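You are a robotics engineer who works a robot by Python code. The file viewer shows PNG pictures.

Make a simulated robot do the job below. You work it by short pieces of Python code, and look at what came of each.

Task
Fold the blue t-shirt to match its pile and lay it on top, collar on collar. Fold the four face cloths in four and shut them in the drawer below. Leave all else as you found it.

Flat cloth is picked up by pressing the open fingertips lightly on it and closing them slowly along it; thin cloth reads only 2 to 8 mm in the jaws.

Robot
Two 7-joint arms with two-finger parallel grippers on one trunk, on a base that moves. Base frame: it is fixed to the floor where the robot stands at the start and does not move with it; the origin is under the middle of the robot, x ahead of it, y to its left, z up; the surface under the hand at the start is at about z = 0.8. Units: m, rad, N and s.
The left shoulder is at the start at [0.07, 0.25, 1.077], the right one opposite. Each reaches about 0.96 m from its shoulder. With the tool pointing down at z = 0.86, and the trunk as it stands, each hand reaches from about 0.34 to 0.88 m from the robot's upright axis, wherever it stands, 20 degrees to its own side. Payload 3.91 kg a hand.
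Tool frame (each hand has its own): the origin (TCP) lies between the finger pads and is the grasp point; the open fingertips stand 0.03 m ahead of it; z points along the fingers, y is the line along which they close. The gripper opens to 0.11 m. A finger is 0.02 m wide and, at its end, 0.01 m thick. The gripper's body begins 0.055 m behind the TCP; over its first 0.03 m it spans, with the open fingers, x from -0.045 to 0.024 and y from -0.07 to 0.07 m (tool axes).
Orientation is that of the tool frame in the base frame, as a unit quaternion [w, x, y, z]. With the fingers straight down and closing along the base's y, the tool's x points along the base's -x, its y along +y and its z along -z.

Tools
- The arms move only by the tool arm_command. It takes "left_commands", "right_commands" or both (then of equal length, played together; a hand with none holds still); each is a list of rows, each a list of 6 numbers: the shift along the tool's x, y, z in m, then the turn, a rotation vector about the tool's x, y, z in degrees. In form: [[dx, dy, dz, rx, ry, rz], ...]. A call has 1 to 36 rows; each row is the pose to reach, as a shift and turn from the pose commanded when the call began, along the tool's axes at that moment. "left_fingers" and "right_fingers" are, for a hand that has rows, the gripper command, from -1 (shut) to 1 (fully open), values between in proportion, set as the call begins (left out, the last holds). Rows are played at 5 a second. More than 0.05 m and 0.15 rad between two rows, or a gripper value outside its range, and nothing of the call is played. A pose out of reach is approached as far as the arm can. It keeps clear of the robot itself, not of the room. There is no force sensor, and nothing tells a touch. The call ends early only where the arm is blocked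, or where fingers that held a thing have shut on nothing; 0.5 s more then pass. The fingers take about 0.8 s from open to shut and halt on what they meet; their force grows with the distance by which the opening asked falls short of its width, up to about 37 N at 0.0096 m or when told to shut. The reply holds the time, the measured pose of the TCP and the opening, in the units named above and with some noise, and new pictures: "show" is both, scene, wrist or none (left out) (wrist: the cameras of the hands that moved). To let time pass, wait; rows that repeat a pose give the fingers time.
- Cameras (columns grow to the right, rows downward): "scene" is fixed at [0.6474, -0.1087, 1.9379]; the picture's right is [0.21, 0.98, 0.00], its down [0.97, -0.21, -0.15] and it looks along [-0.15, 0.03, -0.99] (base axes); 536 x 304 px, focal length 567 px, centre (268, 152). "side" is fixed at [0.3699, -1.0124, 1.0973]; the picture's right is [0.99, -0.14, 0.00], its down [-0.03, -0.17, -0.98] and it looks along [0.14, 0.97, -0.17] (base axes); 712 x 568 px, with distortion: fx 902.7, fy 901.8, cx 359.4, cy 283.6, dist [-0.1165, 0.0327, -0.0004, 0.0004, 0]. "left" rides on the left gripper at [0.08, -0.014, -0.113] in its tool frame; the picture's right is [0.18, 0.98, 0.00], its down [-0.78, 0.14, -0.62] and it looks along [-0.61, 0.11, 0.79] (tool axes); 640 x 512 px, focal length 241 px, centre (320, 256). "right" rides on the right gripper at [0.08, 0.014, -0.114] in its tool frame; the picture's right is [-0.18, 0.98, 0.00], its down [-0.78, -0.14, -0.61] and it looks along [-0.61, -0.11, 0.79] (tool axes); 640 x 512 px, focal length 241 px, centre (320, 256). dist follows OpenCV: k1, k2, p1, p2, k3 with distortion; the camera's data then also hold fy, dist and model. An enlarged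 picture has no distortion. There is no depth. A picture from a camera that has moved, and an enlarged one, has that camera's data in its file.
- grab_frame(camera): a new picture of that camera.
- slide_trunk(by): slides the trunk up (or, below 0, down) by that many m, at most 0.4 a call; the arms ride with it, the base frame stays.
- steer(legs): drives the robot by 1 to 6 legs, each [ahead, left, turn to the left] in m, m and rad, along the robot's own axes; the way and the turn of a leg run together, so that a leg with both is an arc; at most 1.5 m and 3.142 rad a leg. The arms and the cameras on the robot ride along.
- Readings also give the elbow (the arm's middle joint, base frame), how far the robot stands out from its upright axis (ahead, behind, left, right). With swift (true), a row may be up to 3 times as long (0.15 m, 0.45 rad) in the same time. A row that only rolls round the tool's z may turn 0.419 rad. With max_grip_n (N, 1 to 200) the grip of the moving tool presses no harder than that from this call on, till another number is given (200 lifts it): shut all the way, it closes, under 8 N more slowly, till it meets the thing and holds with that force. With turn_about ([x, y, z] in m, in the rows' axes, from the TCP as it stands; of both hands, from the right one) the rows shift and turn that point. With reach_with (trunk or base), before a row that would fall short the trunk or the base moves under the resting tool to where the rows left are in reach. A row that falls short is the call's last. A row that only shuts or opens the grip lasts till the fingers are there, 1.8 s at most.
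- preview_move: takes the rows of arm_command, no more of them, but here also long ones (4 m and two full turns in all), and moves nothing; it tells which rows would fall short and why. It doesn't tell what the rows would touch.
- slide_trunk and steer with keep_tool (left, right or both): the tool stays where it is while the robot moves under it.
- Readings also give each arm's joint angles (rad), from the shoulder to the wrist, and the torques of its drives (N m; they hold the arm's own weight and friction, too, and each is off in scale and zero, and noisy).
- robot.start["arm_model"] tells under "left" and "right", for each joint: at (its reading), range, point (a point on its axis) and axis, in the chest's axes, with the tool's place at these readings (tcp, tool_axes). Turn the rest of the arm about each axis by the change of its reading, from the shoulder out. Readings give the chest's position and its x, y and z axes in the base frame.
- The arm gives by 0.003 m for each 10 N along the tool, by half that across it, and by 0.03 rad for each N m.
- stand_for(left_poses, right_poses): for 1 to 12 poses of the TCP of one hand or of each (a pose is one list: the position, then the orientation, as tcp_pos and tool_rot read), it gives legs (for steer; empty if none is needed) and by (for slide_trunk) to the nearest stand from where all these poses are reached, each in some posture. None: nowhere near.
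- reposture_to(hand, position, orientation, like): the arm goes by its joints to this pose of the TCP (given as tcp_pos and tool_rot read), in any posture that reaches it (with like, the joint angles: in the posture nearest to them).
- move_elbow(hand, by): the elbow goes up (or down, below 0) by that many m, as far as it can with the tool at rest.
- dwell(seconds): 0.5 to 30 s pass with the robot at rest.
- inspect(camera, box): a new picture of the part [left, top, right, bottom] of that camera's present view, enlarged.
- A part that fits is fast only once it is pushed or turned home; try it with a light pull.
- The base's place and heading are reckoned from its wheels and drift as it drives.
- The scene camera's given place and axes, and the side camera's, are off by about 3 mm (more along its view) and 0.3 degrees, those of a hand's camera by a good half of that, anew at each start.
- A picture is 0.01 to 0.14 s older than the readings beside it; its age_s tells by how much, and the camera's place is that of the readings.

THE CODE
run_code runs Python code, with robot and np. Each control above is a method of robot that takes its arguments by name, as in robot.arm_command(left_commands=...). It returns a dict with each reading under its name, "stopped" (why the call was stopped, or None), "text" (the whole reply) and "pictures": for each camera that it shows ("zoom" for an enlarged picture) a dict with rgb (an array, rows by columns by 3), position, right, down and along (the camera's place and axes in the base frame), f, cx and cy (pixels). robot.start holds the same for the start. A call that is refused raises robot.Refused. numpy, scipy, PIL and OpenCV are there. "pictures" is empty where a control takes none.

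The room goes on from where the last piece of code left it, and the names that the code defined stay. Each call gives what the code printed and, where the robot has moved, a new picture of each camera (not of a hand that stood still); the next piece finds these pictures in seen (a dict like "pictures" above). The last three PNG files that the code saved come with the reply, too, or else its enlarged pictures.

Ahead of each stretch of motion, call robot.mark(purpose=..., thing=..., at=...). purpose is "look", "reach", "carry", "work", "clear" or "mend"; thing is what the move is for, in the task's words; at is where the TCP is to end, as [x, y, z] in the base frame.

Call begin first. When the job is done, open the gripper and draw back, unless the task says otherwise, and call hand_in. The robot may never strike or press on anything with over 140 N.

Request:
begin()

```text
The code runs in /workdir/runs/start0.
clock: 0.0
left_tcp_pos: [0.5624, 0.2, 0.9794]
left_tool_rot: [0.003, -0.003, 1.0, 0.0]
left_grip_width: 0.1099
left_joint angles: [1.703, 0.771, -1.494, 1.841, 1.7, -1.703, 1.087]
left_joint torques: [29.6, -0.72, 10.38, -0.51, 0.19, -0.05, 0.11]
left_elbow: [0.3683, 0.5141, 1.1188]
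right_tcp_pos: [0.4525, -0.2205, 0.9747]
right_tool_rot: [0.003, -0.001, 1.0, 0.001]
right_grip_width: 0.1099
right_joint angles: [1.681, 0.946, -1.428, 2.192, -1.389, 1.716, -1.881]
right_joint torques: [15.49, -1.15, 10.38, -1.93, 0.11, -0.04, 0.15]
right_elbow: [0.318, -0.563, 1.107]
trunk travel left (down, up): [-0.512, 0.428]
robot x, y, heading: [0.0027, 0.0031, -0.001]
stands out: [0.61, 0.29, 0.59, 0.64]
chest position: [0.0041, 0.0, 1.0767]
chest axes: [[1.0, 0.0, -0.0037], [0.0, 1.0, 0.0002], [0.0037, -0.0002, 1.0]]
at 0 s; pictures: scene, right, left, side
```

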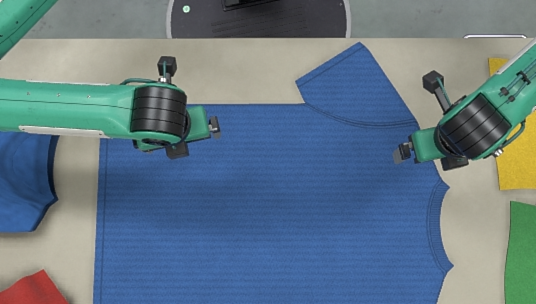

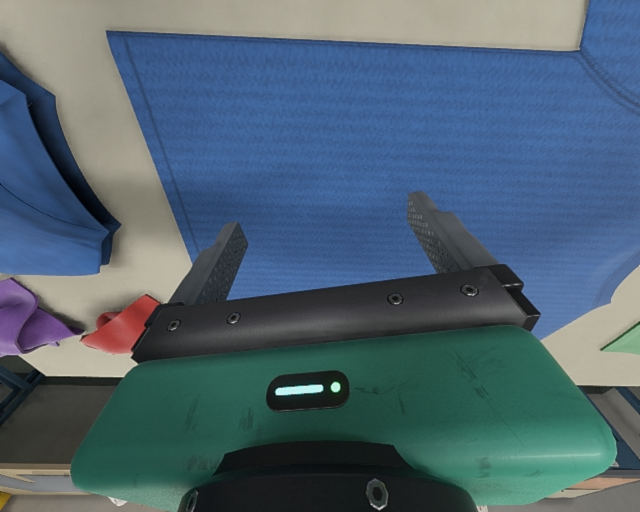

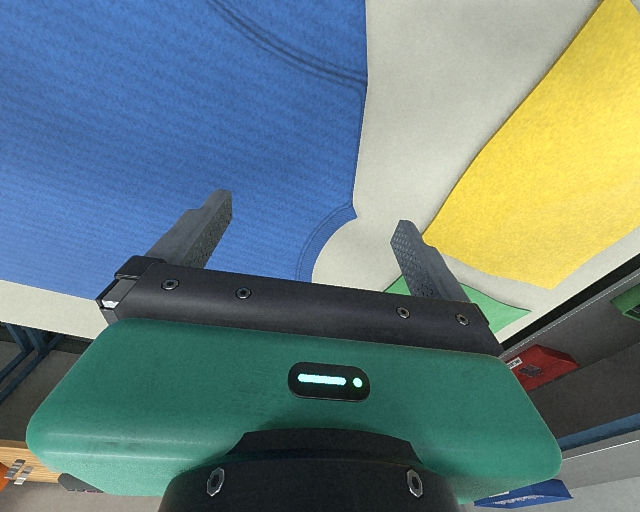

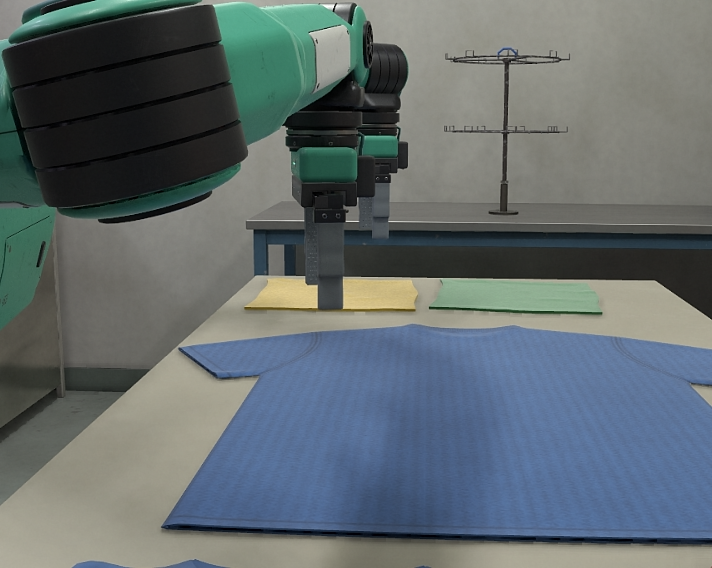

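```python
import json
print(robot.start.keys())
for k,v in robot.start.items():
    if k not in ('pictures','text'): print(k, v)
for c,p in robot.start['pictures'].items():
    print(c,{k:(v if k!='rgb' else v.shape) for k,v in p.items()})
print([m for m in dir(robot) if not m.startswith('_')])
from PIL import Image
def save(p,name,s=1):
    im=Image.fromarray(p['rgb'] if isinstance(p,dict) else p)
    if s!=1: im=im.resize((int(im.width*s),int(im.height*s)),Image.LANCZOS)
    im.save(name)
save(robot.start['pictures']['scene'],'a.png',3)
save(robot.start['pictures']['right'],'b.png',2)
save(robot.start['pictures']['left'],'c.png',2)
```

```text
dict_keys(['stopped', 'text', 'clock', 'left_tcp_pos', 'left_tool_rot', 'left_grip_width', 'left_joint angles', 'left_joint torques', 'left_elbow', 'right_tcp_pos', 'right_tool_rot', 'right_grip_width', 'right_joint angles', 'right_joint torques', 'right_elbow', 'trunk travel left (down, up)', 'robot x, y, heading', 'stands out', 'chest position', 'chest axes', 'pictures', 'arm_model'])
stopped None
clock 0.0
left_tcp_pos [0.5624, 0.2, 0.9794]
left_tool_rot [0.003, -0.003, 1.0, 0.0]
left_grip_width 0.1099
left_joint angles [1.703, 0.771, -1.494, 1.841, 1.7, -1.703, 1.087]
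left_joint torques [29.6, -0.72, 10.38, -0.51, 0.19, -0.05, 0.11]
left_elbow [0.3683, 0.5141, 1.1188]
right_tcp_pos [0.4525, -0.2205, 0.9747]
right_tool_rot [0.003, -0.001, 1.0, 0.001]
right_grip_width 0.1099
right_joint angles [1.681, 0.946, -1.428, 2.192, -1.389, 1.716, -1.881]
right_joint torques [15.49, -1.15, 10.38, -1.93, 0.11, -0.04, 0.15]
right_elbow [0.318, -0.563, 1.107]
trunk travel left (down, up) [-0.512, 0.428]
robot x, y, heading [0.0027, 0.0031, -0.001]
stands out [0.61, 0.29, 0.59, 0.64]
chest position [0.0041, 0.0, 1.0767]
chest axes [[1.0, 0.0, -0.0037], [0.0, 1.0, 0.0002], [0.0037, -0.0002, 1.0]]
arm_model {'left': {'at': [1.70379, 0.77109, -1.49453, 1.8415, 1.7003, -1.70274, 1.08717], 'range': [[-1.15192, 2.96706], [-0.40143, 2.56563], [-2.56563, 2.56563], [0.03491, 2.51327], [-2.86234, 2.86234], [-2.00713, 2.00713], [-3.00197, 3.00197]], 'point': [[0.066, 0.1746, 0.0005], [0.066, 0.2502, 0.0005], [0.1512, 0.3338, 0.0123], [0.3637, 0.5147, 0.043], [0.4359, 0.4206, 0.0621], [0.5524, 0.2004, 0.0969], [0.5532, 0.2004, 0.0419]], 'axis': [[0.0, -1.0, 0.0002], [-0.1363, 0.0002, 0.9907], [-0.7104, -0.697, -0.0976], [0.1886, -0.0549, -0.9805], [-0.4633, 0.8754, -0.1381], [-0.883, -0.4692, -0.0119], [-0.0136, 0.0002, 0.9999]], 'slides': [False, False, False, False, False, False, False], 'tcp': [0.555, 0.2003, -0.0931], 'tool_axes': [[-0.9999, -0.0047, -0.0136], [-0.0047, 1.0, -0.0003], [0.0136, -0.0002, -0.9999]]}, 'right': {'at': [1.68075, 0.94667, -1.42681, 2.19178, -1.39015, 1.71636, -1.88059], 'range': [[-1.15192, 2.96706], [-0.40143, 2.56563], [-2.56563, 2.56563], [0.03491, 2.51327], [-2.86234, 2.86234], [-2.00713, 2.00713], [-3.00197, 3.00197]], 'point': [[0.066, -0.1742, 0.0006], [0.066, -0.2498, 0.0006], [0.1356, -0.3472, 0.0086], [0.3138, -0.5628, 0.0319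], [0.3677, -0.4577, 0.0536], [0.4426, -0.2206, 0.0916], [0.4434, -0.2204, 0.0366]], 'axis': [[0.0, -1.0, 0.0002], [0.1134, -0.0002, -0.9936], [0.5806, -0.8115, 0.0664], [-0.2279, -0.0837, 0.9701], [0.2979, 0.9425, 0.1513], [-0.9529, 0.3031, -0.0125], [0.0138, 0.0023, -0.9999]], 'slides': [False, False, False, False, False, False, False], 'tcp': [0.4452, -0.2201, -0.0984], 'tool_axes': [[-0.9999, -0.0019, -0.0138], [-0.0019, 1.0, 0.0022], [0.0138, 0.0023, -0.9999]]}}
scene {'position': array([ 0.6474, -0.1087,  1.9379]), 'right': array([0.2146, 0.9767, 0.    ]), 'down': array([ 0.9658, -0.2122, -0.1493]), 'along': array([-0.1458,  0.032 , -0.9888]), 'f': 567.3, 'cx': 268.0, 'cy': 152.0, 'age_s': 0.088, 'rgb': (304, 536, 3)}
right {'position': array([ 0.3713, -0.206 ,  1.0879]), 'right': array([0.1762, 0.9843, 0.004 ]), 'down': array([ 0.7722, -0.1408,  0.6195]), 'along': array([ 0.6103, -0.1061, -0.785 ]), 'f': 240.7, 'cx': 320.0, 'cy': 256.0, 'age_s': 0.04, 'rgb': (512, 640, 3)}
left {'position': array([0.4817, 0.1854, 1.0924]), 'right': array([-1.831e-01,  9.831e-01, -7.000e-04]), 'down': array([0.7714, 0.1441, 0.6198]), 'along': array([ 0.6095,  0.1129, -0.7847]), 'f': 240.7, 'cx': 320.0, 'cy': 256.0, 'age_s': 0.04, 'rgb': (512, 640, 3)}
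side {'position': array([ 0.3699, -1.0124,  1.0973]), 'right': array([ 0.9896, -0.1439,  0.    ]), 'down': array([-0.0251, -0.1728, -0.9846]), 'along': array([ 0.1417,  0.9744, -0.1746]), 'f': 902.7, 'cx': 359.4, 'cy': 283.6, 'fy': 901.8, 'dist': array([-0.1165,  0.0327, -0.0004,  0.0004,  0.    ]), 'model': 'radial', 'age_s': 0.111, 'rgb': (568, 712, 3)}
['Refused', 'start']
at 0 s; pictures: a.png, b.png, c.png
```

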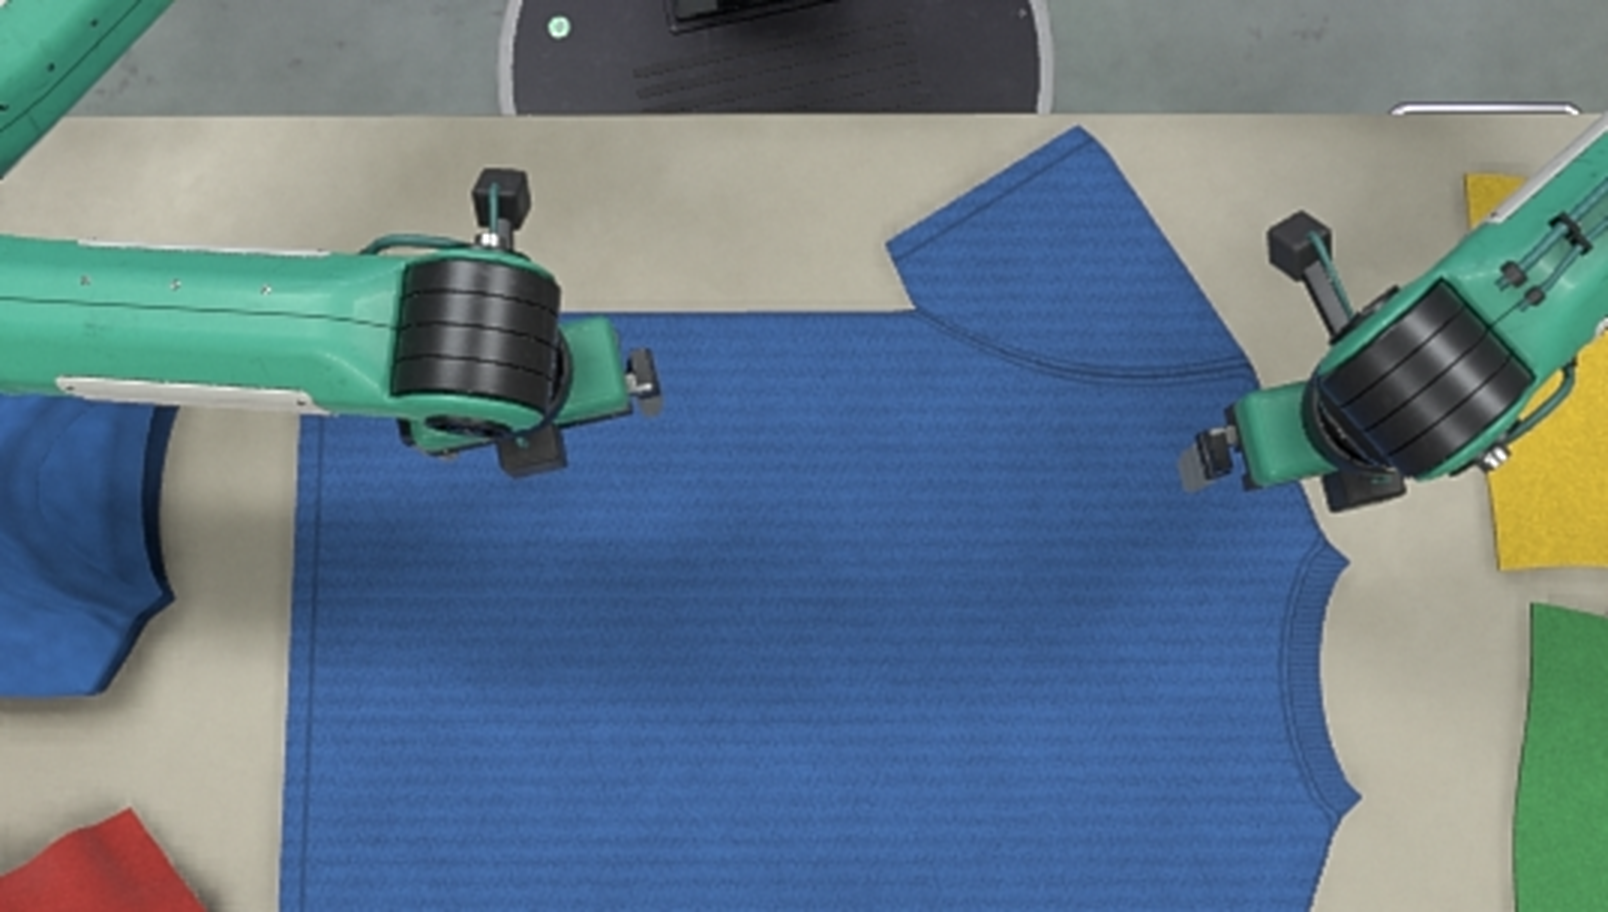

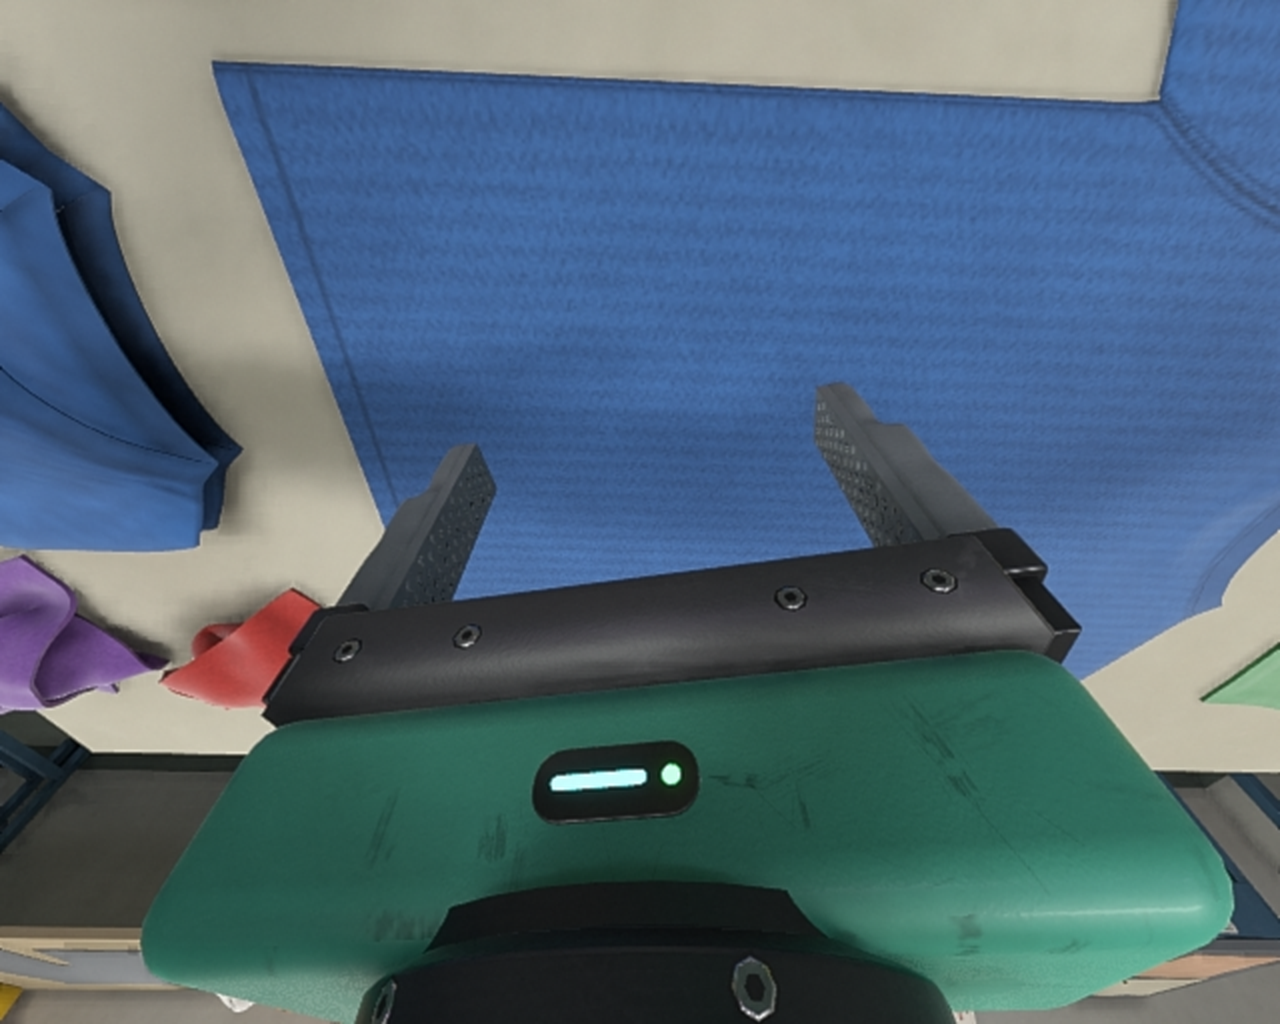

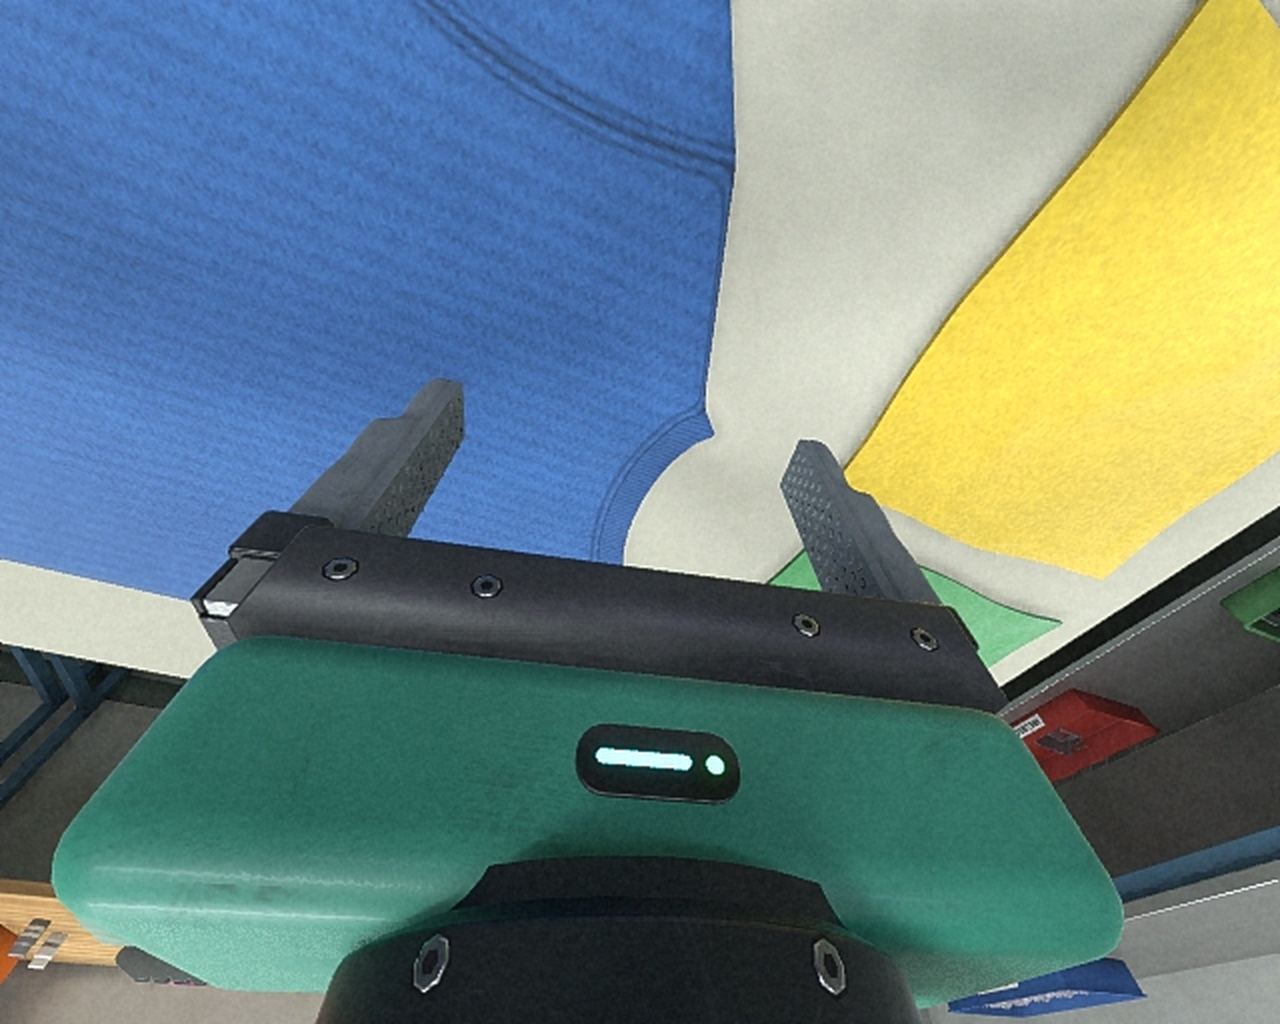

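```python
import cv2
from scipy.spatial.transform import Rotation as Rot
from PIL import ImageDraw
np.set_printoptions(precision=4,suppress=True,linewidth=150)
TH=np.arctan2(-0.2146,0.9767)
RT=Rot.from_euler('z',TH).as_matrix()   # table -> base
def T2B(p): return RT@np.array(p,float)
def B2T(p): return RT.T@np.array(p,float)
def proj(p,P):
    P=np.asarray(P,float); d=P-p['position']
    z=d@p['along']; x=d@p['right']/z; y=d@p['down']/z
    fy=p.get('fy',p['f'])
    if p.get('dist') is not None:
        k1,k2,p1,p2,k3=p['dist']; r2=x*x+y*y; s=1+k1*r2+k2*r2**2+k3*r2**3
        x,y=x*s+2*p1*x*y+p2*(r2+2*x*x), y*s+p1*(r2+2*y*y)+2*p2*x*y
    return np.stack([p['cx']+p['f']*x,p['cy']+fy*y],-1),z
def ray(p,u,v):
    fy=p.get('fy',p['f'])
    x=(u-p['cx'])/p['f']; y=(v-p['cy'])/fy
    if p.get('dist') is not None:
        x,y=cv2.undistortPoints(np.array([[[x,y]]],float),np.eye(3),np.array(p['dist']))[0,0]
    return p['along']+x*p['right']+y*p['down']
def hit(p,u,v,z=0.8):
    d=ray(p,u,v); return p['position']+d*(z-p['position'][2])/d[2]
def hitT(p,u,v,z=0.8): return B2T(hit(p,u,v,z))
def ortho(p,X=(0.2,1.3),Y=(-1.0,1.0),z=0.8,res=0.00125,grid=0.1,name=None):
    # picture: right = +Y (table), down = +X (table), like the scene camera
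    xs=np.arange(X[0],X[1],res)+res/2; ys=np.arange(Y[0],Y[1],res)+res/2
    YY,XX=np.meshgrid(ys,xs)
    P=np.stack([XX,YY,np.full_like(XX,z)],-1)@RT.T
    uv,zz=proj(p,P); uv=uv-0.5
    uv[zz<0.02]=-100
    im=cv2.remap(p['rgb'],uv[...,0].astype('f4'),uv[...,1].astype('f4'),cv2.INTER_CUBIC)
    raw=im.copy()
    I=Image.fromarray(im); D=ImageDraw.Draw(I,'RGBA')
    if grid:
        for x in np.arange(np.ceil(X[0]/grid)*grid,X[1],grid):
            r=(x-X[0])/res; D.line([(0,r),(I.width,r)],fill=(255,255,255,70)); D.text((2,r+1),f'{x:.2f}',fill=(255,0,0,255))
        for y in np.arange(np.ceil(Y[0]/grid)*grid,Y[1],grid):
            c=(y-Y[0])/res; D.line([(c,0),(c,I.height)],fill=(255,255,255,70)); D.text((c+2,2),f'{y:.2f}',fill=(255,0,0,255))
    if name: I.save(name)
    return raw
P0=robot.start['pictures']
ortho(P0['scene'],X=(0.1,1.2),Y=(-0.8,0.8),name='a.png')
ortho(P0['right'],X=(0.1,1.3),Y=(-1.2,0.8),name='b.png')
ortho(P0['side'],X=(0.1,1.3),Y=(-0.8,1.2),name='c.png')
print(np.degrees(TH),B2T(P0['scene']['position']),B2T(P0['side']['position']))
```

```text
-12.392086112884805 [0.6556 0.0328 1.9379] [ 0.5785 -0.9094  1.0973]
at 0 s; pictures: a.png, b.png, c.png
```

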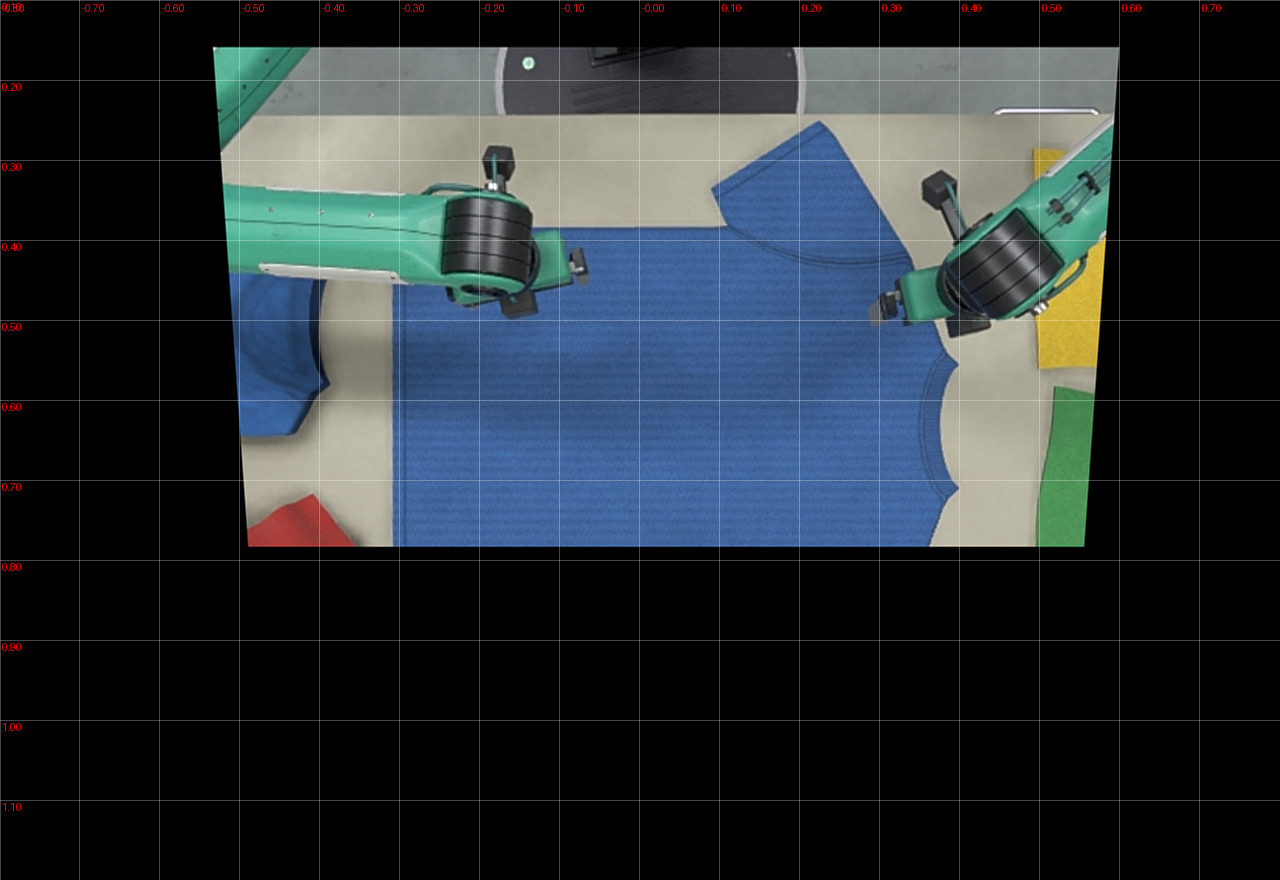

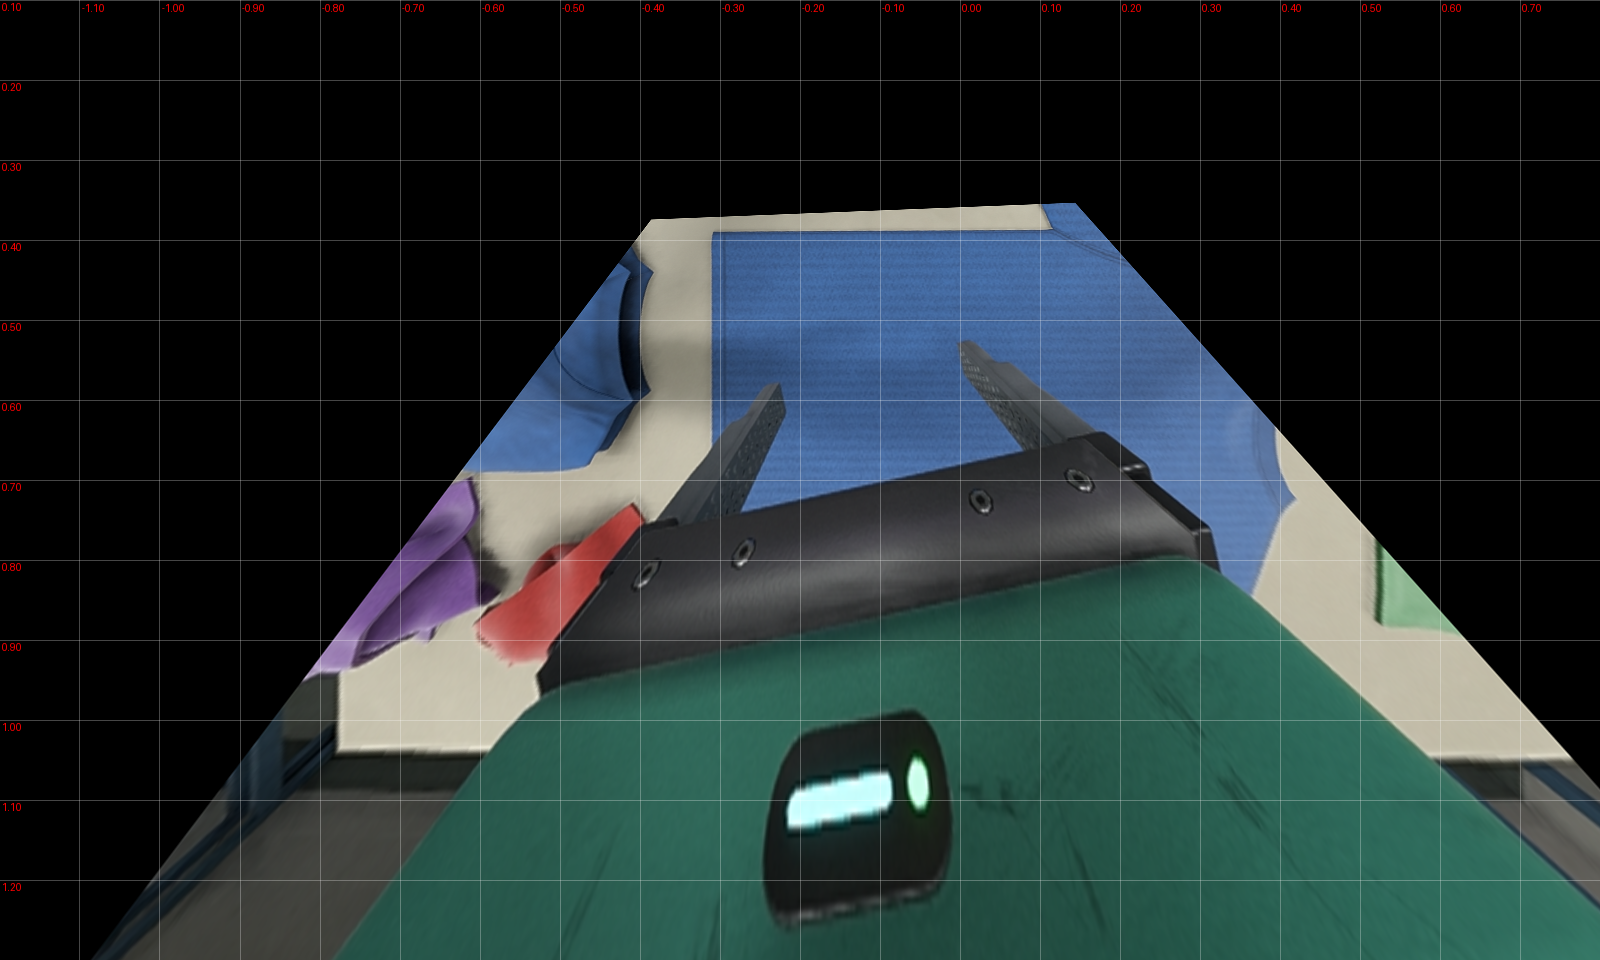

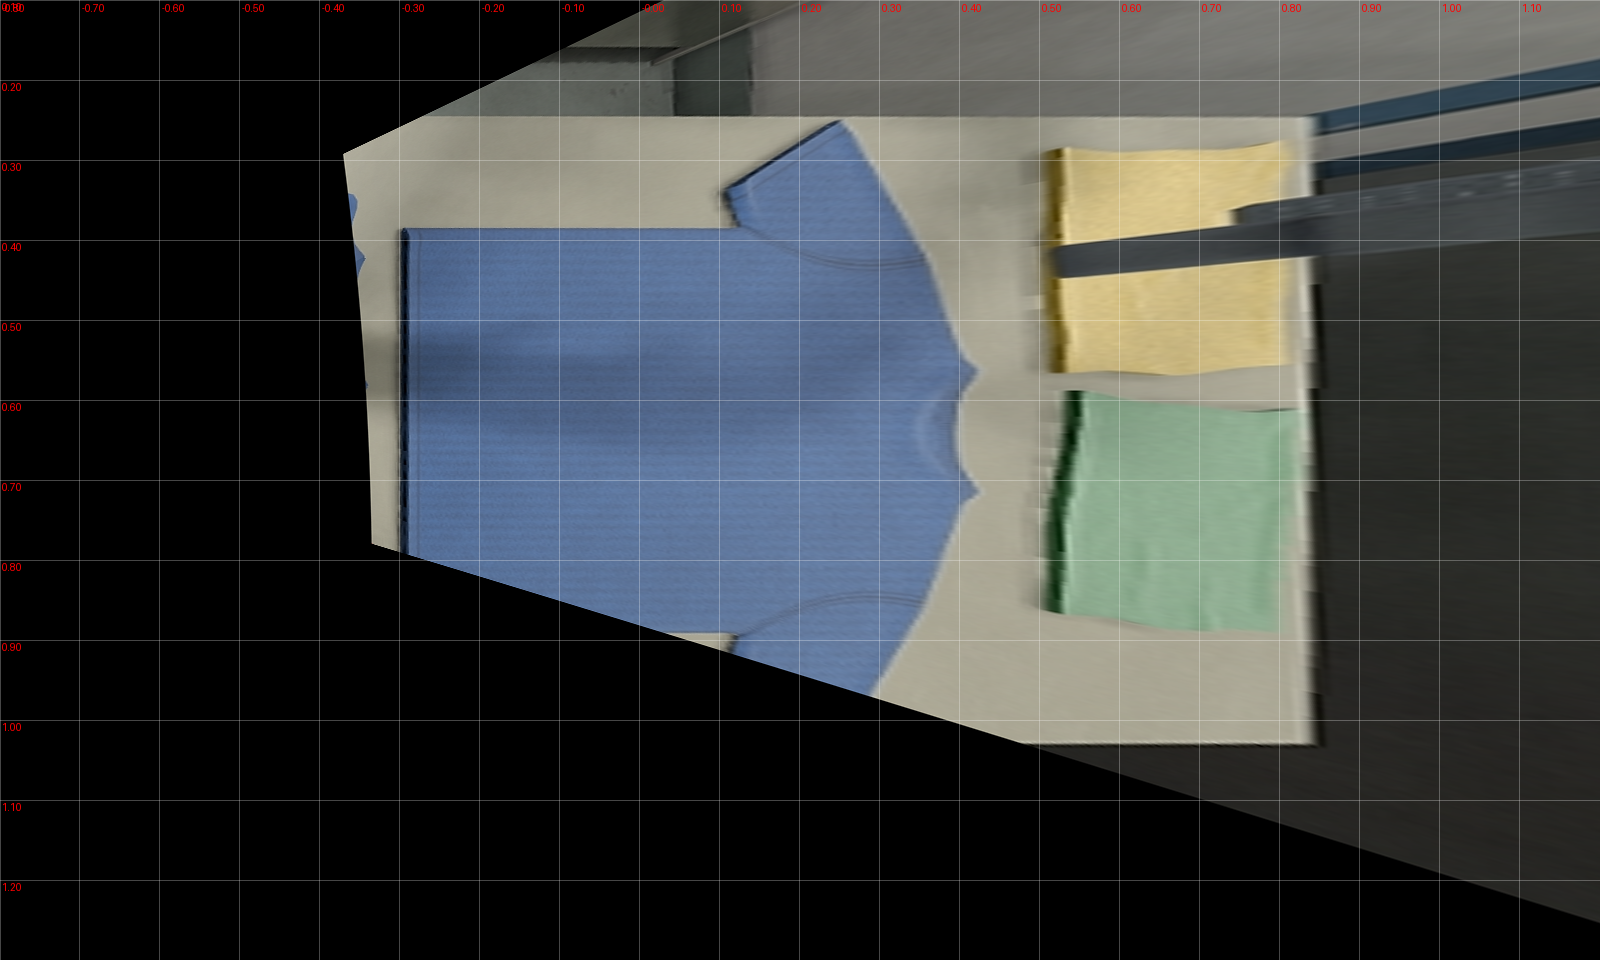

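```python
r=robot.inspect(camera='scene',box=[0,110,130,250]); z1=r['pictures']['zoom']; print({k:(v if k!='rgb' else v.shape) for k,v in z1.items()}); save(z1,'a.png')
r=robot.inspect(camera='right',box=[0,40,200,380]); z2=r['pictures']['zoom']; save(z2,'b.png')
r=robot.inspect(camera='scene',box=[400,0,536,100]); z3=r['pictures']['zoom']; save(z3,'c.png')
print(r['text'])
```

```text
{'position': array([ 0.6474, -0.1087,  1.9379]), 'right': array([0.2146, 0.9767, 0.    ]), 'down': array([ 0.9658, -0.2122, -0.1493]), 'along': array([-0.1458,  0.032 , -0.9888]), 'f': 1231.8, 'cx': 581.9, 'cy': 91.2, 'age_s': 0.088, 'rgb': (304, 536, 3)}
3.04 times; it has an f, cx and cy of its own
at 0 s; pictures: a.png, b.png, c.png
```

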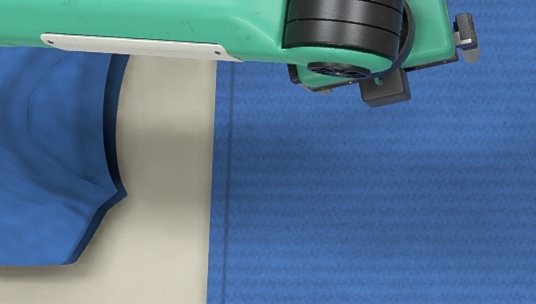

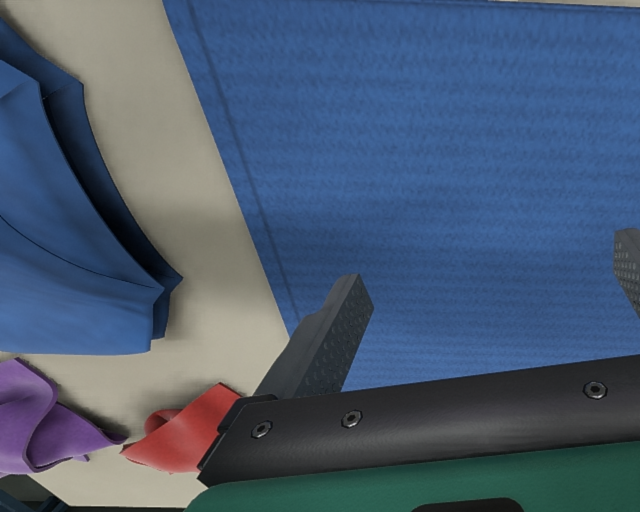

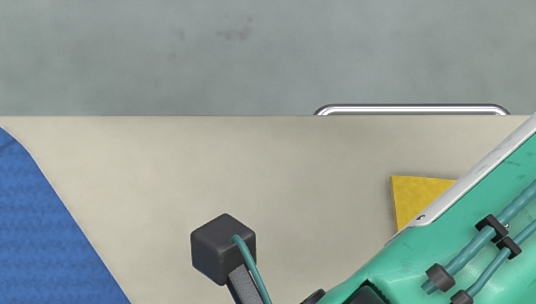

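```python
from scipy.optimize import least_squares
from scipy.spatial.transform import Slerp
AM=robot.start['arm_model']
def fk(h,q,allpts=False):
    m=AM[h]; R=np.eye(3); t=np.zeros(3); pts=[]
    for i in range(7):
        a=np.array(m['axis'][i]); a=a/np.linalg.norm(a); p=np.array(m['point'][i])
        pts.append(R@p+t)
        Ri=Rot.from_rotvec(a*(q[i]-m['at'][i])).as_matrix()
        t=t+R@(p-Ri@p); R=R@Ri
    P=R@np.array(m['tcp'])+t; A=R@np.array(m['tool_axes']).T
    return (P,A,pts) if allpts else (P,A)
def q2R(q): return Rot.from_quat([q[1],q[2],q[3],q[0]]).as_matrix()
def R2q(R):
    q=Rot.from_matrix(R).as_quat(); return [q[3],q[0],q[1],q[2]]
DOWN=np.diag([-1.,1,-1])
def RD(yaw=0,tilt=0,roll=0):
    # table frame; yaw about z; tilt>0: fingers point ahead (about the closing line); roll>0: fingers point to the left
    return Rot.from_euler('ZYX',[yaw,-tilt,roll],degrees=True).as_matrix()@DOWN
def ik(h,p,R,base=(0,0,0),zc=1.0767,q0=None,w=0.02):
    # p,R, base (X,Y,heading deg) in the table frame
    Rb=Rot.from_euler('z',base[2],degrees=True).as_matrix()
    pc=Rb.T@(np.array(p)-np.array([base[0],base[1],zc])); Rc=Rb.T@R
    m=AM[h]; lo,hi=np.array(m['range']).T
    if q0 is None: q0=np.array(m['at'])
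    q0=np.clip(q0,lo+0.04,hi-0.04)
    def f(q):
        P,A=fk(h,q)
        return np.r_[(P-pc)*10,Rot.from_matrix(A@Rc.T).as_rotvec()*2,w*(q-q0)]
    s=least_squares(f,q0,bounds=(lo+0.03,hi-0.03))
    P,A,pts=fk(h,s.x,True)
    return s.x,np.linalg.norm(P-pc),np.linalg.norm(Rot.from_matrix(A@Rc.T).as_rotvec()),[Rb@x+np.array([base[0],base[1],zc]) for x in pts]
for b in [(0.0,0.02,0),(0.06,0.02,0),(0.10,0.02,0),(0.14,0.02,0)]:
    print('base',b)
    for h,p,R in [('left',(0.29,0.2,0.83),RD(0)),('left',(0.70,0.2,0.86),RD(0)),('right',(0.40,-0.28,0.83),RD(0)),('right',(0.87,-0.28,0.83),RD(0)),('left',(0.98,0.2,0.83),RD(0,20)),('left',(0.98,0.2,0.83),RD(0,35))]:
        q,e,er,pts=ik(h,p,R,b); print(' ',h,p,q.round(2),round(e,3),round(er,3),pts[3].round(2))
r=robot.inspect(camera='side',box=[0,180,300,420]); save(r['pictures']['zoom'],'a.png')
r=robot.inspect(camera='scene',box=[150,0,370,60]); save(r['pictures']['zoom'],'b.png',2)
```

```text
base (0.0, 0.02, 0)
  left (0.29, 0.2, 0.83) [ 1.63  0.82 -1.88  2.48  1.5  -1.4   1.66] 0.025 0.116 [0.35 0.55 1.09]
  left (0.7, 0.2, 0.86) [ 1.54  0.51 -1.59  1.3   1.56 -1.53  0.79] 0.0 0.0 [0.42 0.45 1.07]
  right (0.4, -0.28, 0.83) [ 1.44  1.23 -1.61  2.33 -1.72  1.48 -2.04] 0.0 0.0 [ 0.22 -0.6   1.06]
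  right (0.87, -0.28, 0.83) [ 1.5   0.22 -1.62  0.33 -1.57  1.39 -2.97] 0.022 0.116 [ 0.46 -0.3   1.05]
  left (0.98, 0.2, 0.83) [ 1.46 -0.03 -1.58  0.1   1.5  -0.93  0.16] 0.052 0.196 [0.46 0.24 1.04]
  left (0.98, 0.2, 0.83) [ 1.44 -0.03 -1.62  0.11  1.49 -0.74  0.2 ] 0.029 0.094 [0.46 0.24 1.03]
base (0.06, 0.02, 0)
  left (0.29, 0.2, 0.83) [ 1.75  0.66 -2.06  2.48  1.62 -1.28  1.74] 0.053 0.253 [0.45 0.5  1.13]
  left (0.7, 0.2, 0.86) [ 1.53  0.62 -1.59  1.55  1.55 -1.53  0.93] 0.0 0.0 [0.46 0.49 1.07]
  right (0.4, -0.28, 0.83) [ 1.43  1.32 -1.64  2.48 -1.75  1.47 -1.97] 0.002 0.009 [ 0.24 -0.61  1.06]
  right (0.87, -0.28, 0.83) [ 1.49  0.35 -1.58  0.6  -1.58  1.49 -2.9 ] 0.0 0.0 [ 0.51 -0.35  1.05]
  left (0.98, 0.2, 0.83) [ 1.48 -0.04 -1.61  0.11  1.54 -1.07  0.16] 0.014 0.059 [0.52 0.24 1.04]
  left (0.98, 0.2, 0.83) [ 1.47  0.16 -1.68  0.53  1.35 -0.87  0.49] 0.0 0.0 [0.52 0.31 1.04]
base (0.1, 0.02, 0)
  left (0.29, 0.2, 0.83) [ 1.76  0.53 -2.11  2.48  1.67 -1.24  1.83] 0.071 0.339 [0.52 0.46 1.13]
  left (0.7, 0.2, 0.86) [ 1.53  0.68 -1.59  1.7   1.54 -1.53  1.02] 0.0 0.0 [0.49 0.51 1.07]
  right (0.4, -0.28, 0.83) [ 1.47  1.35 -1.7   2.48 -1.67  1.47 -2.  ] 0.022 0.105 [ 0.27 -0.62  1.06]
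  right (0.87, -0.28, 0.83) [ 1.49  0.51 -1.58  0.92 -1.59  1.49 -2.73] 0.0 0.0 [ 0.52 -0.41  1.05]
  left (0.98, 0.2, 0.83) [ 1.49  0.15 -1.63  0.51  1.47 -1.14  0.39] 0.0 0.0 [0.56 0.31 1.05]
  left (0.98, 0.2, 0.83) [ 1.49  0.32 -1.69  0.88  1.21 -0.92  0.72] 0.0 0.0 [0.55 0.38 1.04]
base (0.14, 0.02, 0)
  left (0.29, 0.2, 0.83) [ 1.71  0.35 -2.11  2.48  1.69 -1.25  2.01] 0.088 0.417 [0.59 0.39 1.12]
  left (0.7, 0.2, 0.86) [ 1.53  0.73 -1.59  1.84  1.53 -1.53  1.11] 0.0 0.0 [0.52 0.52 1.07]
  right (0.4, -0.28, 0.83) [ 1.47  1.39 -1.75  2.48 -1.6   1.46 -2.05] 0.042 0.2 [ 0.3  -0.62  1.07]
  right (0.87, -0.28, 0.83) [ 1.49  0.63 -1.58  1.15 -1.61  1.49 -2.62] 0.0 0.0 [ 0.54 -0.45  1.05]
  left (0.98, 0.2, 0.83) [ 1.5   0.32 -1.64  0.87  1.39 -1.16  0.6 ] 0.0 0.0 [0.59 0.38 1.05]
  left (0.98, 0.2, 0.83) [ 1.49  0.43 -1.68  1.11  1.11 -0.97  0.87] 0.0 0.0 [0.58 0.42 1.04]
at 0 s; pictures: a.png, b.png
```

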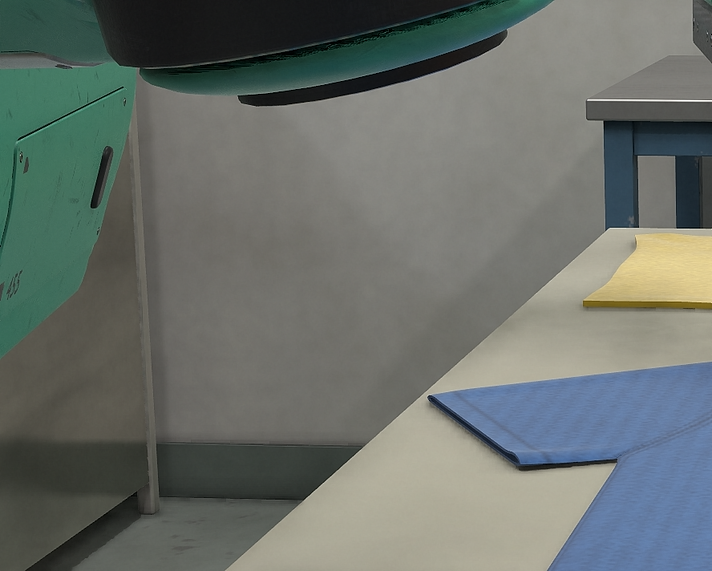

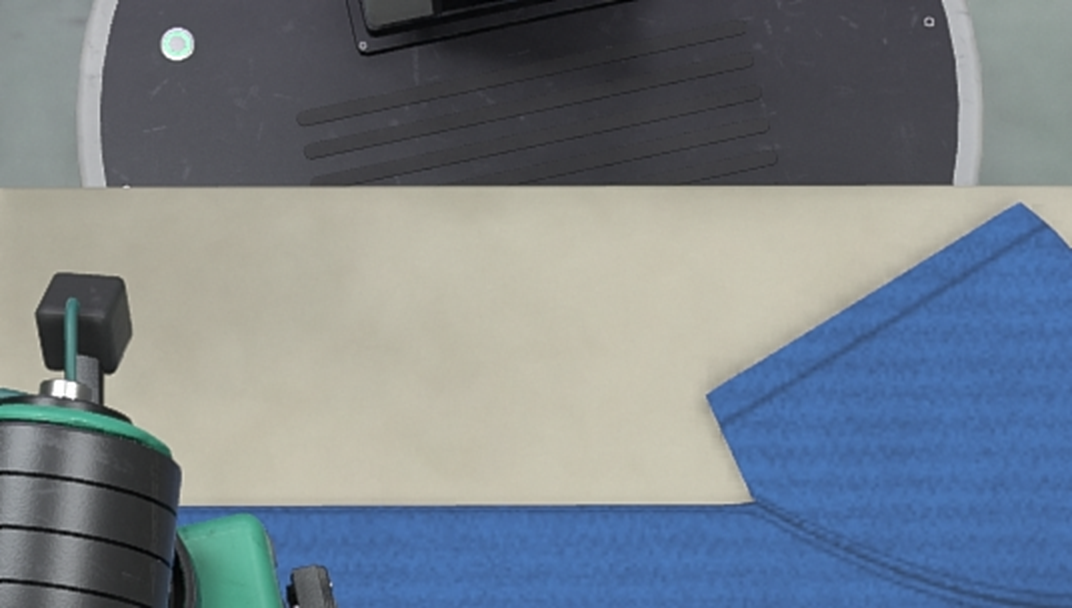

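```python
LAST=dict(robot.start); CMD={}
def meas(h,r=None):
    r=r or LAST
    return B2T(r[h+'_tcp_pos']), RT.T@q2R(r[h+'_tool_rot'])
def sync(hs=('left','right')):
    for h in hs: CMD[h]=meas(h)
sync()
def ypr(R):
    a=Rot.from_matrix(R@DOWN.T).as_euler('ZYX',degrees=True); return np.array([a[0],-a[1],a[2]])
def status():
    for h in ('left','right'):
        p,R=meas(h); cp,cR=CMD[h]
        print(h,'T',p.round(4),'ypr',ypr(R).round(1),'dp',((p-cp)*1000).round(1),'dr',np.degrees(Rot.from_matrix(R@cR.T).as_rotvec()).round(1),'w',LAST[h+'_grip_width'],'q',np.round(LAST[h+'_joint angles'],2))
    print('clock',LAST['clock'],'stopped',LAST['stopped'])
def upd(r):
    for k,v in r.items():
        if k!='pictures': LAST[k]=v
    return r
def rel(h,poses):
    p0,R0=CMD[h]
    return [list(map(float,np.r_[R0.T@(np.array(p)-p0),np.degrees(Rot.from_matrix(R0.T@R).as_rotvec())])) for p,R in poses]
def w2f(w): return float(np.clip(w/0.11*2-1,-1,1))
def play(left=None,right=None,lw=None,rw=None,show=None,**kw):
    # left/right: lists of absolute (p,R) in the table frame, one per row; lw/rw: opening in m
    n=max(len(left or []),len(right or []))
    tr={}
    for h,ps in (('left',left),('right',right)):
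        if ps: tr[h]=list(ps)+[ps[-1]]*(n-len(ps))
    i=0
    while i<n:
        m=n-i if n-i<=36 else min(36,int(np.ceil((n-i)/np.ceil((n-i)/36))))
        a=dict(kw)
        for h,w in (('left',lw),('right',rw)):
            if h in tr:
                a[h+'_commands']=rel(h,tr[h][i:i+m])
                if w is not None: a[h+'_fingers']=w2f(w)
        if show and i+m>=n: a['show']=show
        r=upd(robot.arm_command(**a))
        if r['stopped']:
            print('STOPPED',r['text']); sync(tr.keys()); return r
        for h in tr: CMD[h]=(np.array(tr[h][i+m-1][0],float),tr[h][i+m-1][1])
        i+=m
    return r
def dense(h,wps,start=None,smooth=True,N=400):
    # a rounded path through waypoints; returns positions, rotations, and a cost length
    st=start or CMD[h]
    ps=[np.array(st[0],float)]+[np.array(w[0],float) for w in wps]; Rs=[st[1]]
    for w in wps: Rs.append(w[1] if w[1] is not None else Rs[-1])
    seg=[max(np.linalg.norm(ps[i+1]-ps[i]),0.3*np.linalg.norm(Rot.from_matrix(Rs[i+1]@Rs[i].T).as_rotvec()),1e-5) for i in range(len(wps))]
    s=np.r_[0,np.cumsum(seg)]; t=np.linspace(0,s[-1],N)
    ps=np.array(ps)
    if smooth and len(wps)>1:
        from scipy.interpolate import PchipInterpolator
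        P=PchipInterpolator(s,ps)(t)
    else: P=np.stack([np.interp(t,s,ps[:,k]) for k in range(3)],1)
    R=Slerp(s,Rot.from_matrix(np.array(Rs)))(t)
    d=np.maximum(np.linalg.norm(np.diff(P,axis=0),axis=1),0.3*(R[1:]*R[:-1].inv()).magnitude())
    return P,R,np.r_[0,np.cumsum(d+1e-9)]
def ease(n):
    k=min(2.5,n/2); v=np.array([min(1,(i+.5)/k+.1,(n-i-.5)/k+.1) for i in range(n)]); return np.cumsum(v)/v.sum()
def nrows(L,step):
    n=max(1,int(np.ceil(L/step)))
    while np.diff(np.r_[0,ease(n)]).max()*L>step: n+=1
    return n
def sample(D,n):
    P,R,s=D; out=[]; sl=Slerp(s,R)
    for u in ease(n):
        x=min(u*s[-1],s[-1]); out.append((np.array([np.interp(x,s,P[:,k]) for k in range(3)]),sl(x).as_matrix()))
    return out
def plan(left=None,right=None,step=0.04,n=None,smooth=True):
    D={h:dense(h,w,smooth=smooth) for h,w in (('left',left),('right',right)) if w}
    n=n or max(nrows(d[2][-1],step) for d in D.values())
    return {h:sample(d,n) for h,d in D.items()}
def preview(tr):
    n=len(next(iter(tr.values()))); idx=np.unique(np.linspace(0,n-1,min(n,36)).round().astype(int))
    r=robot.preview_move(**{h+'_commands':rel(h,[ps[i] for i in idx]) for h,ps in tr.items()}); print('preview',n,'rows:',r['text']); return r
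def move(left=None,right=None,step=0.04,n=None,smooth=True,**kw):
    tr=plan(left,right,step,n,smooth); return play(**tr,**kw)
def mark(purpose,thing,p): robot.mark(purpose=purpose,thing=thing,at=[float(x) for x in T2B(p)])
tg=(0.47,-0.44,1.13)
tr=plan(right=[(tg,RD(0,-5))]); pv=preview(tr); print({k:v for k,v in pv.items() if k!='text'})
```

```text
preview 11 rows: right hand would fall short: row 9, 10, 11 (row 9: joint 1, 6 at its end (1 is at the shoulder); short by 0.027 m and 0.017 rad; another posture of the arm reaches the last pose; with reach_with the robot looks for a place from which the rows are in reach)
{'stopped': None, 'right hand would fall short': 'row 9, 10, 11 (row 9: joint 1, 6 at its end (1 is at the shoulder); short by 0.027 m and 0.017 rad; another posture of the arm reaches the last pose; with reach_with the robot looks for a place from which the rows are in reach)', 'pictures': {}}
at 0 s; pictures: scene, side
```

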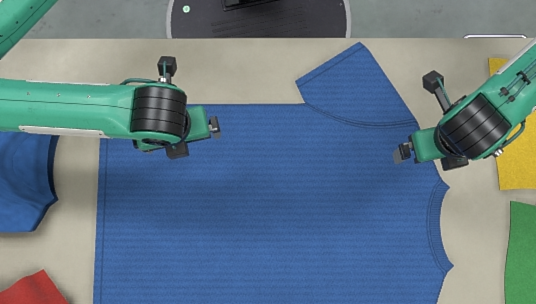

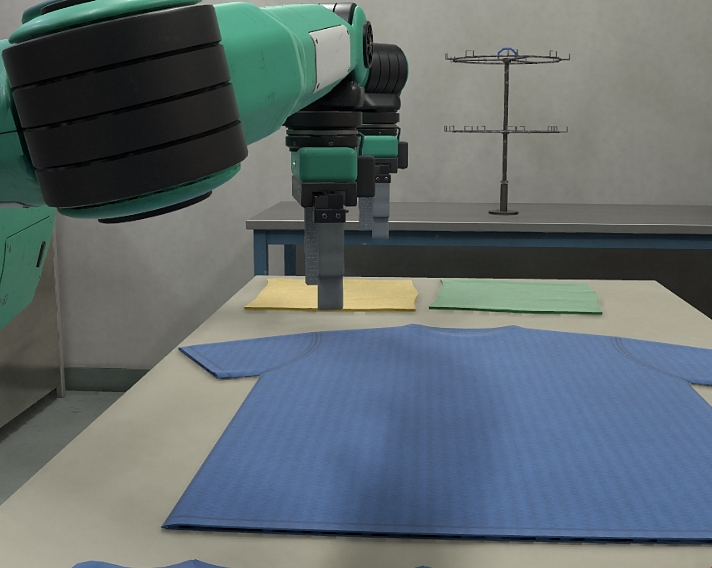

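```python
tg=(0.44,-0.48,1.07)
tr=plan(right=[(tg,RD(0,4))]); pv=preview(tr)
if 'fall short' not in pv['text'] or 'no row' in pv['text'].lower():
    mark('look','the pile of t-shirts',tg)
    r=play(**tr,show='both'); status(); L1=r['pictures']
    save(L1['right'],'a.png',2)
    ortho(L1['right'],X=(0.2,1.1),Y=(-0.95,0.0),z=0.8,res=0.001,name='b.png')
```

```text
preview 12 rows: every row is in reach
left T [0.5065 0.3153 0.9795] ypr [12.7  0.3  0.1] dp [ 0.2 -0.7  0.1] dr [0.1 0.  0. ] w 0.1099 q [ 1.7   0.77 -1.49  1.84  1.7  -1.7   1.08]
right T [ 0.4392 -0.48    1.0703] ypr [ 0.1  4.1 -0. ] dp [-0.8 -0.   0.3] dr [-0.  -0.1  0.1] w 0.1099 q [ 1.71  1.79 -1.14  2.06 -1.35  2.02 -2.62]
clock 3.5 stopped None
at 4 s; pictures: scene, right, side, a.png, b.png
```

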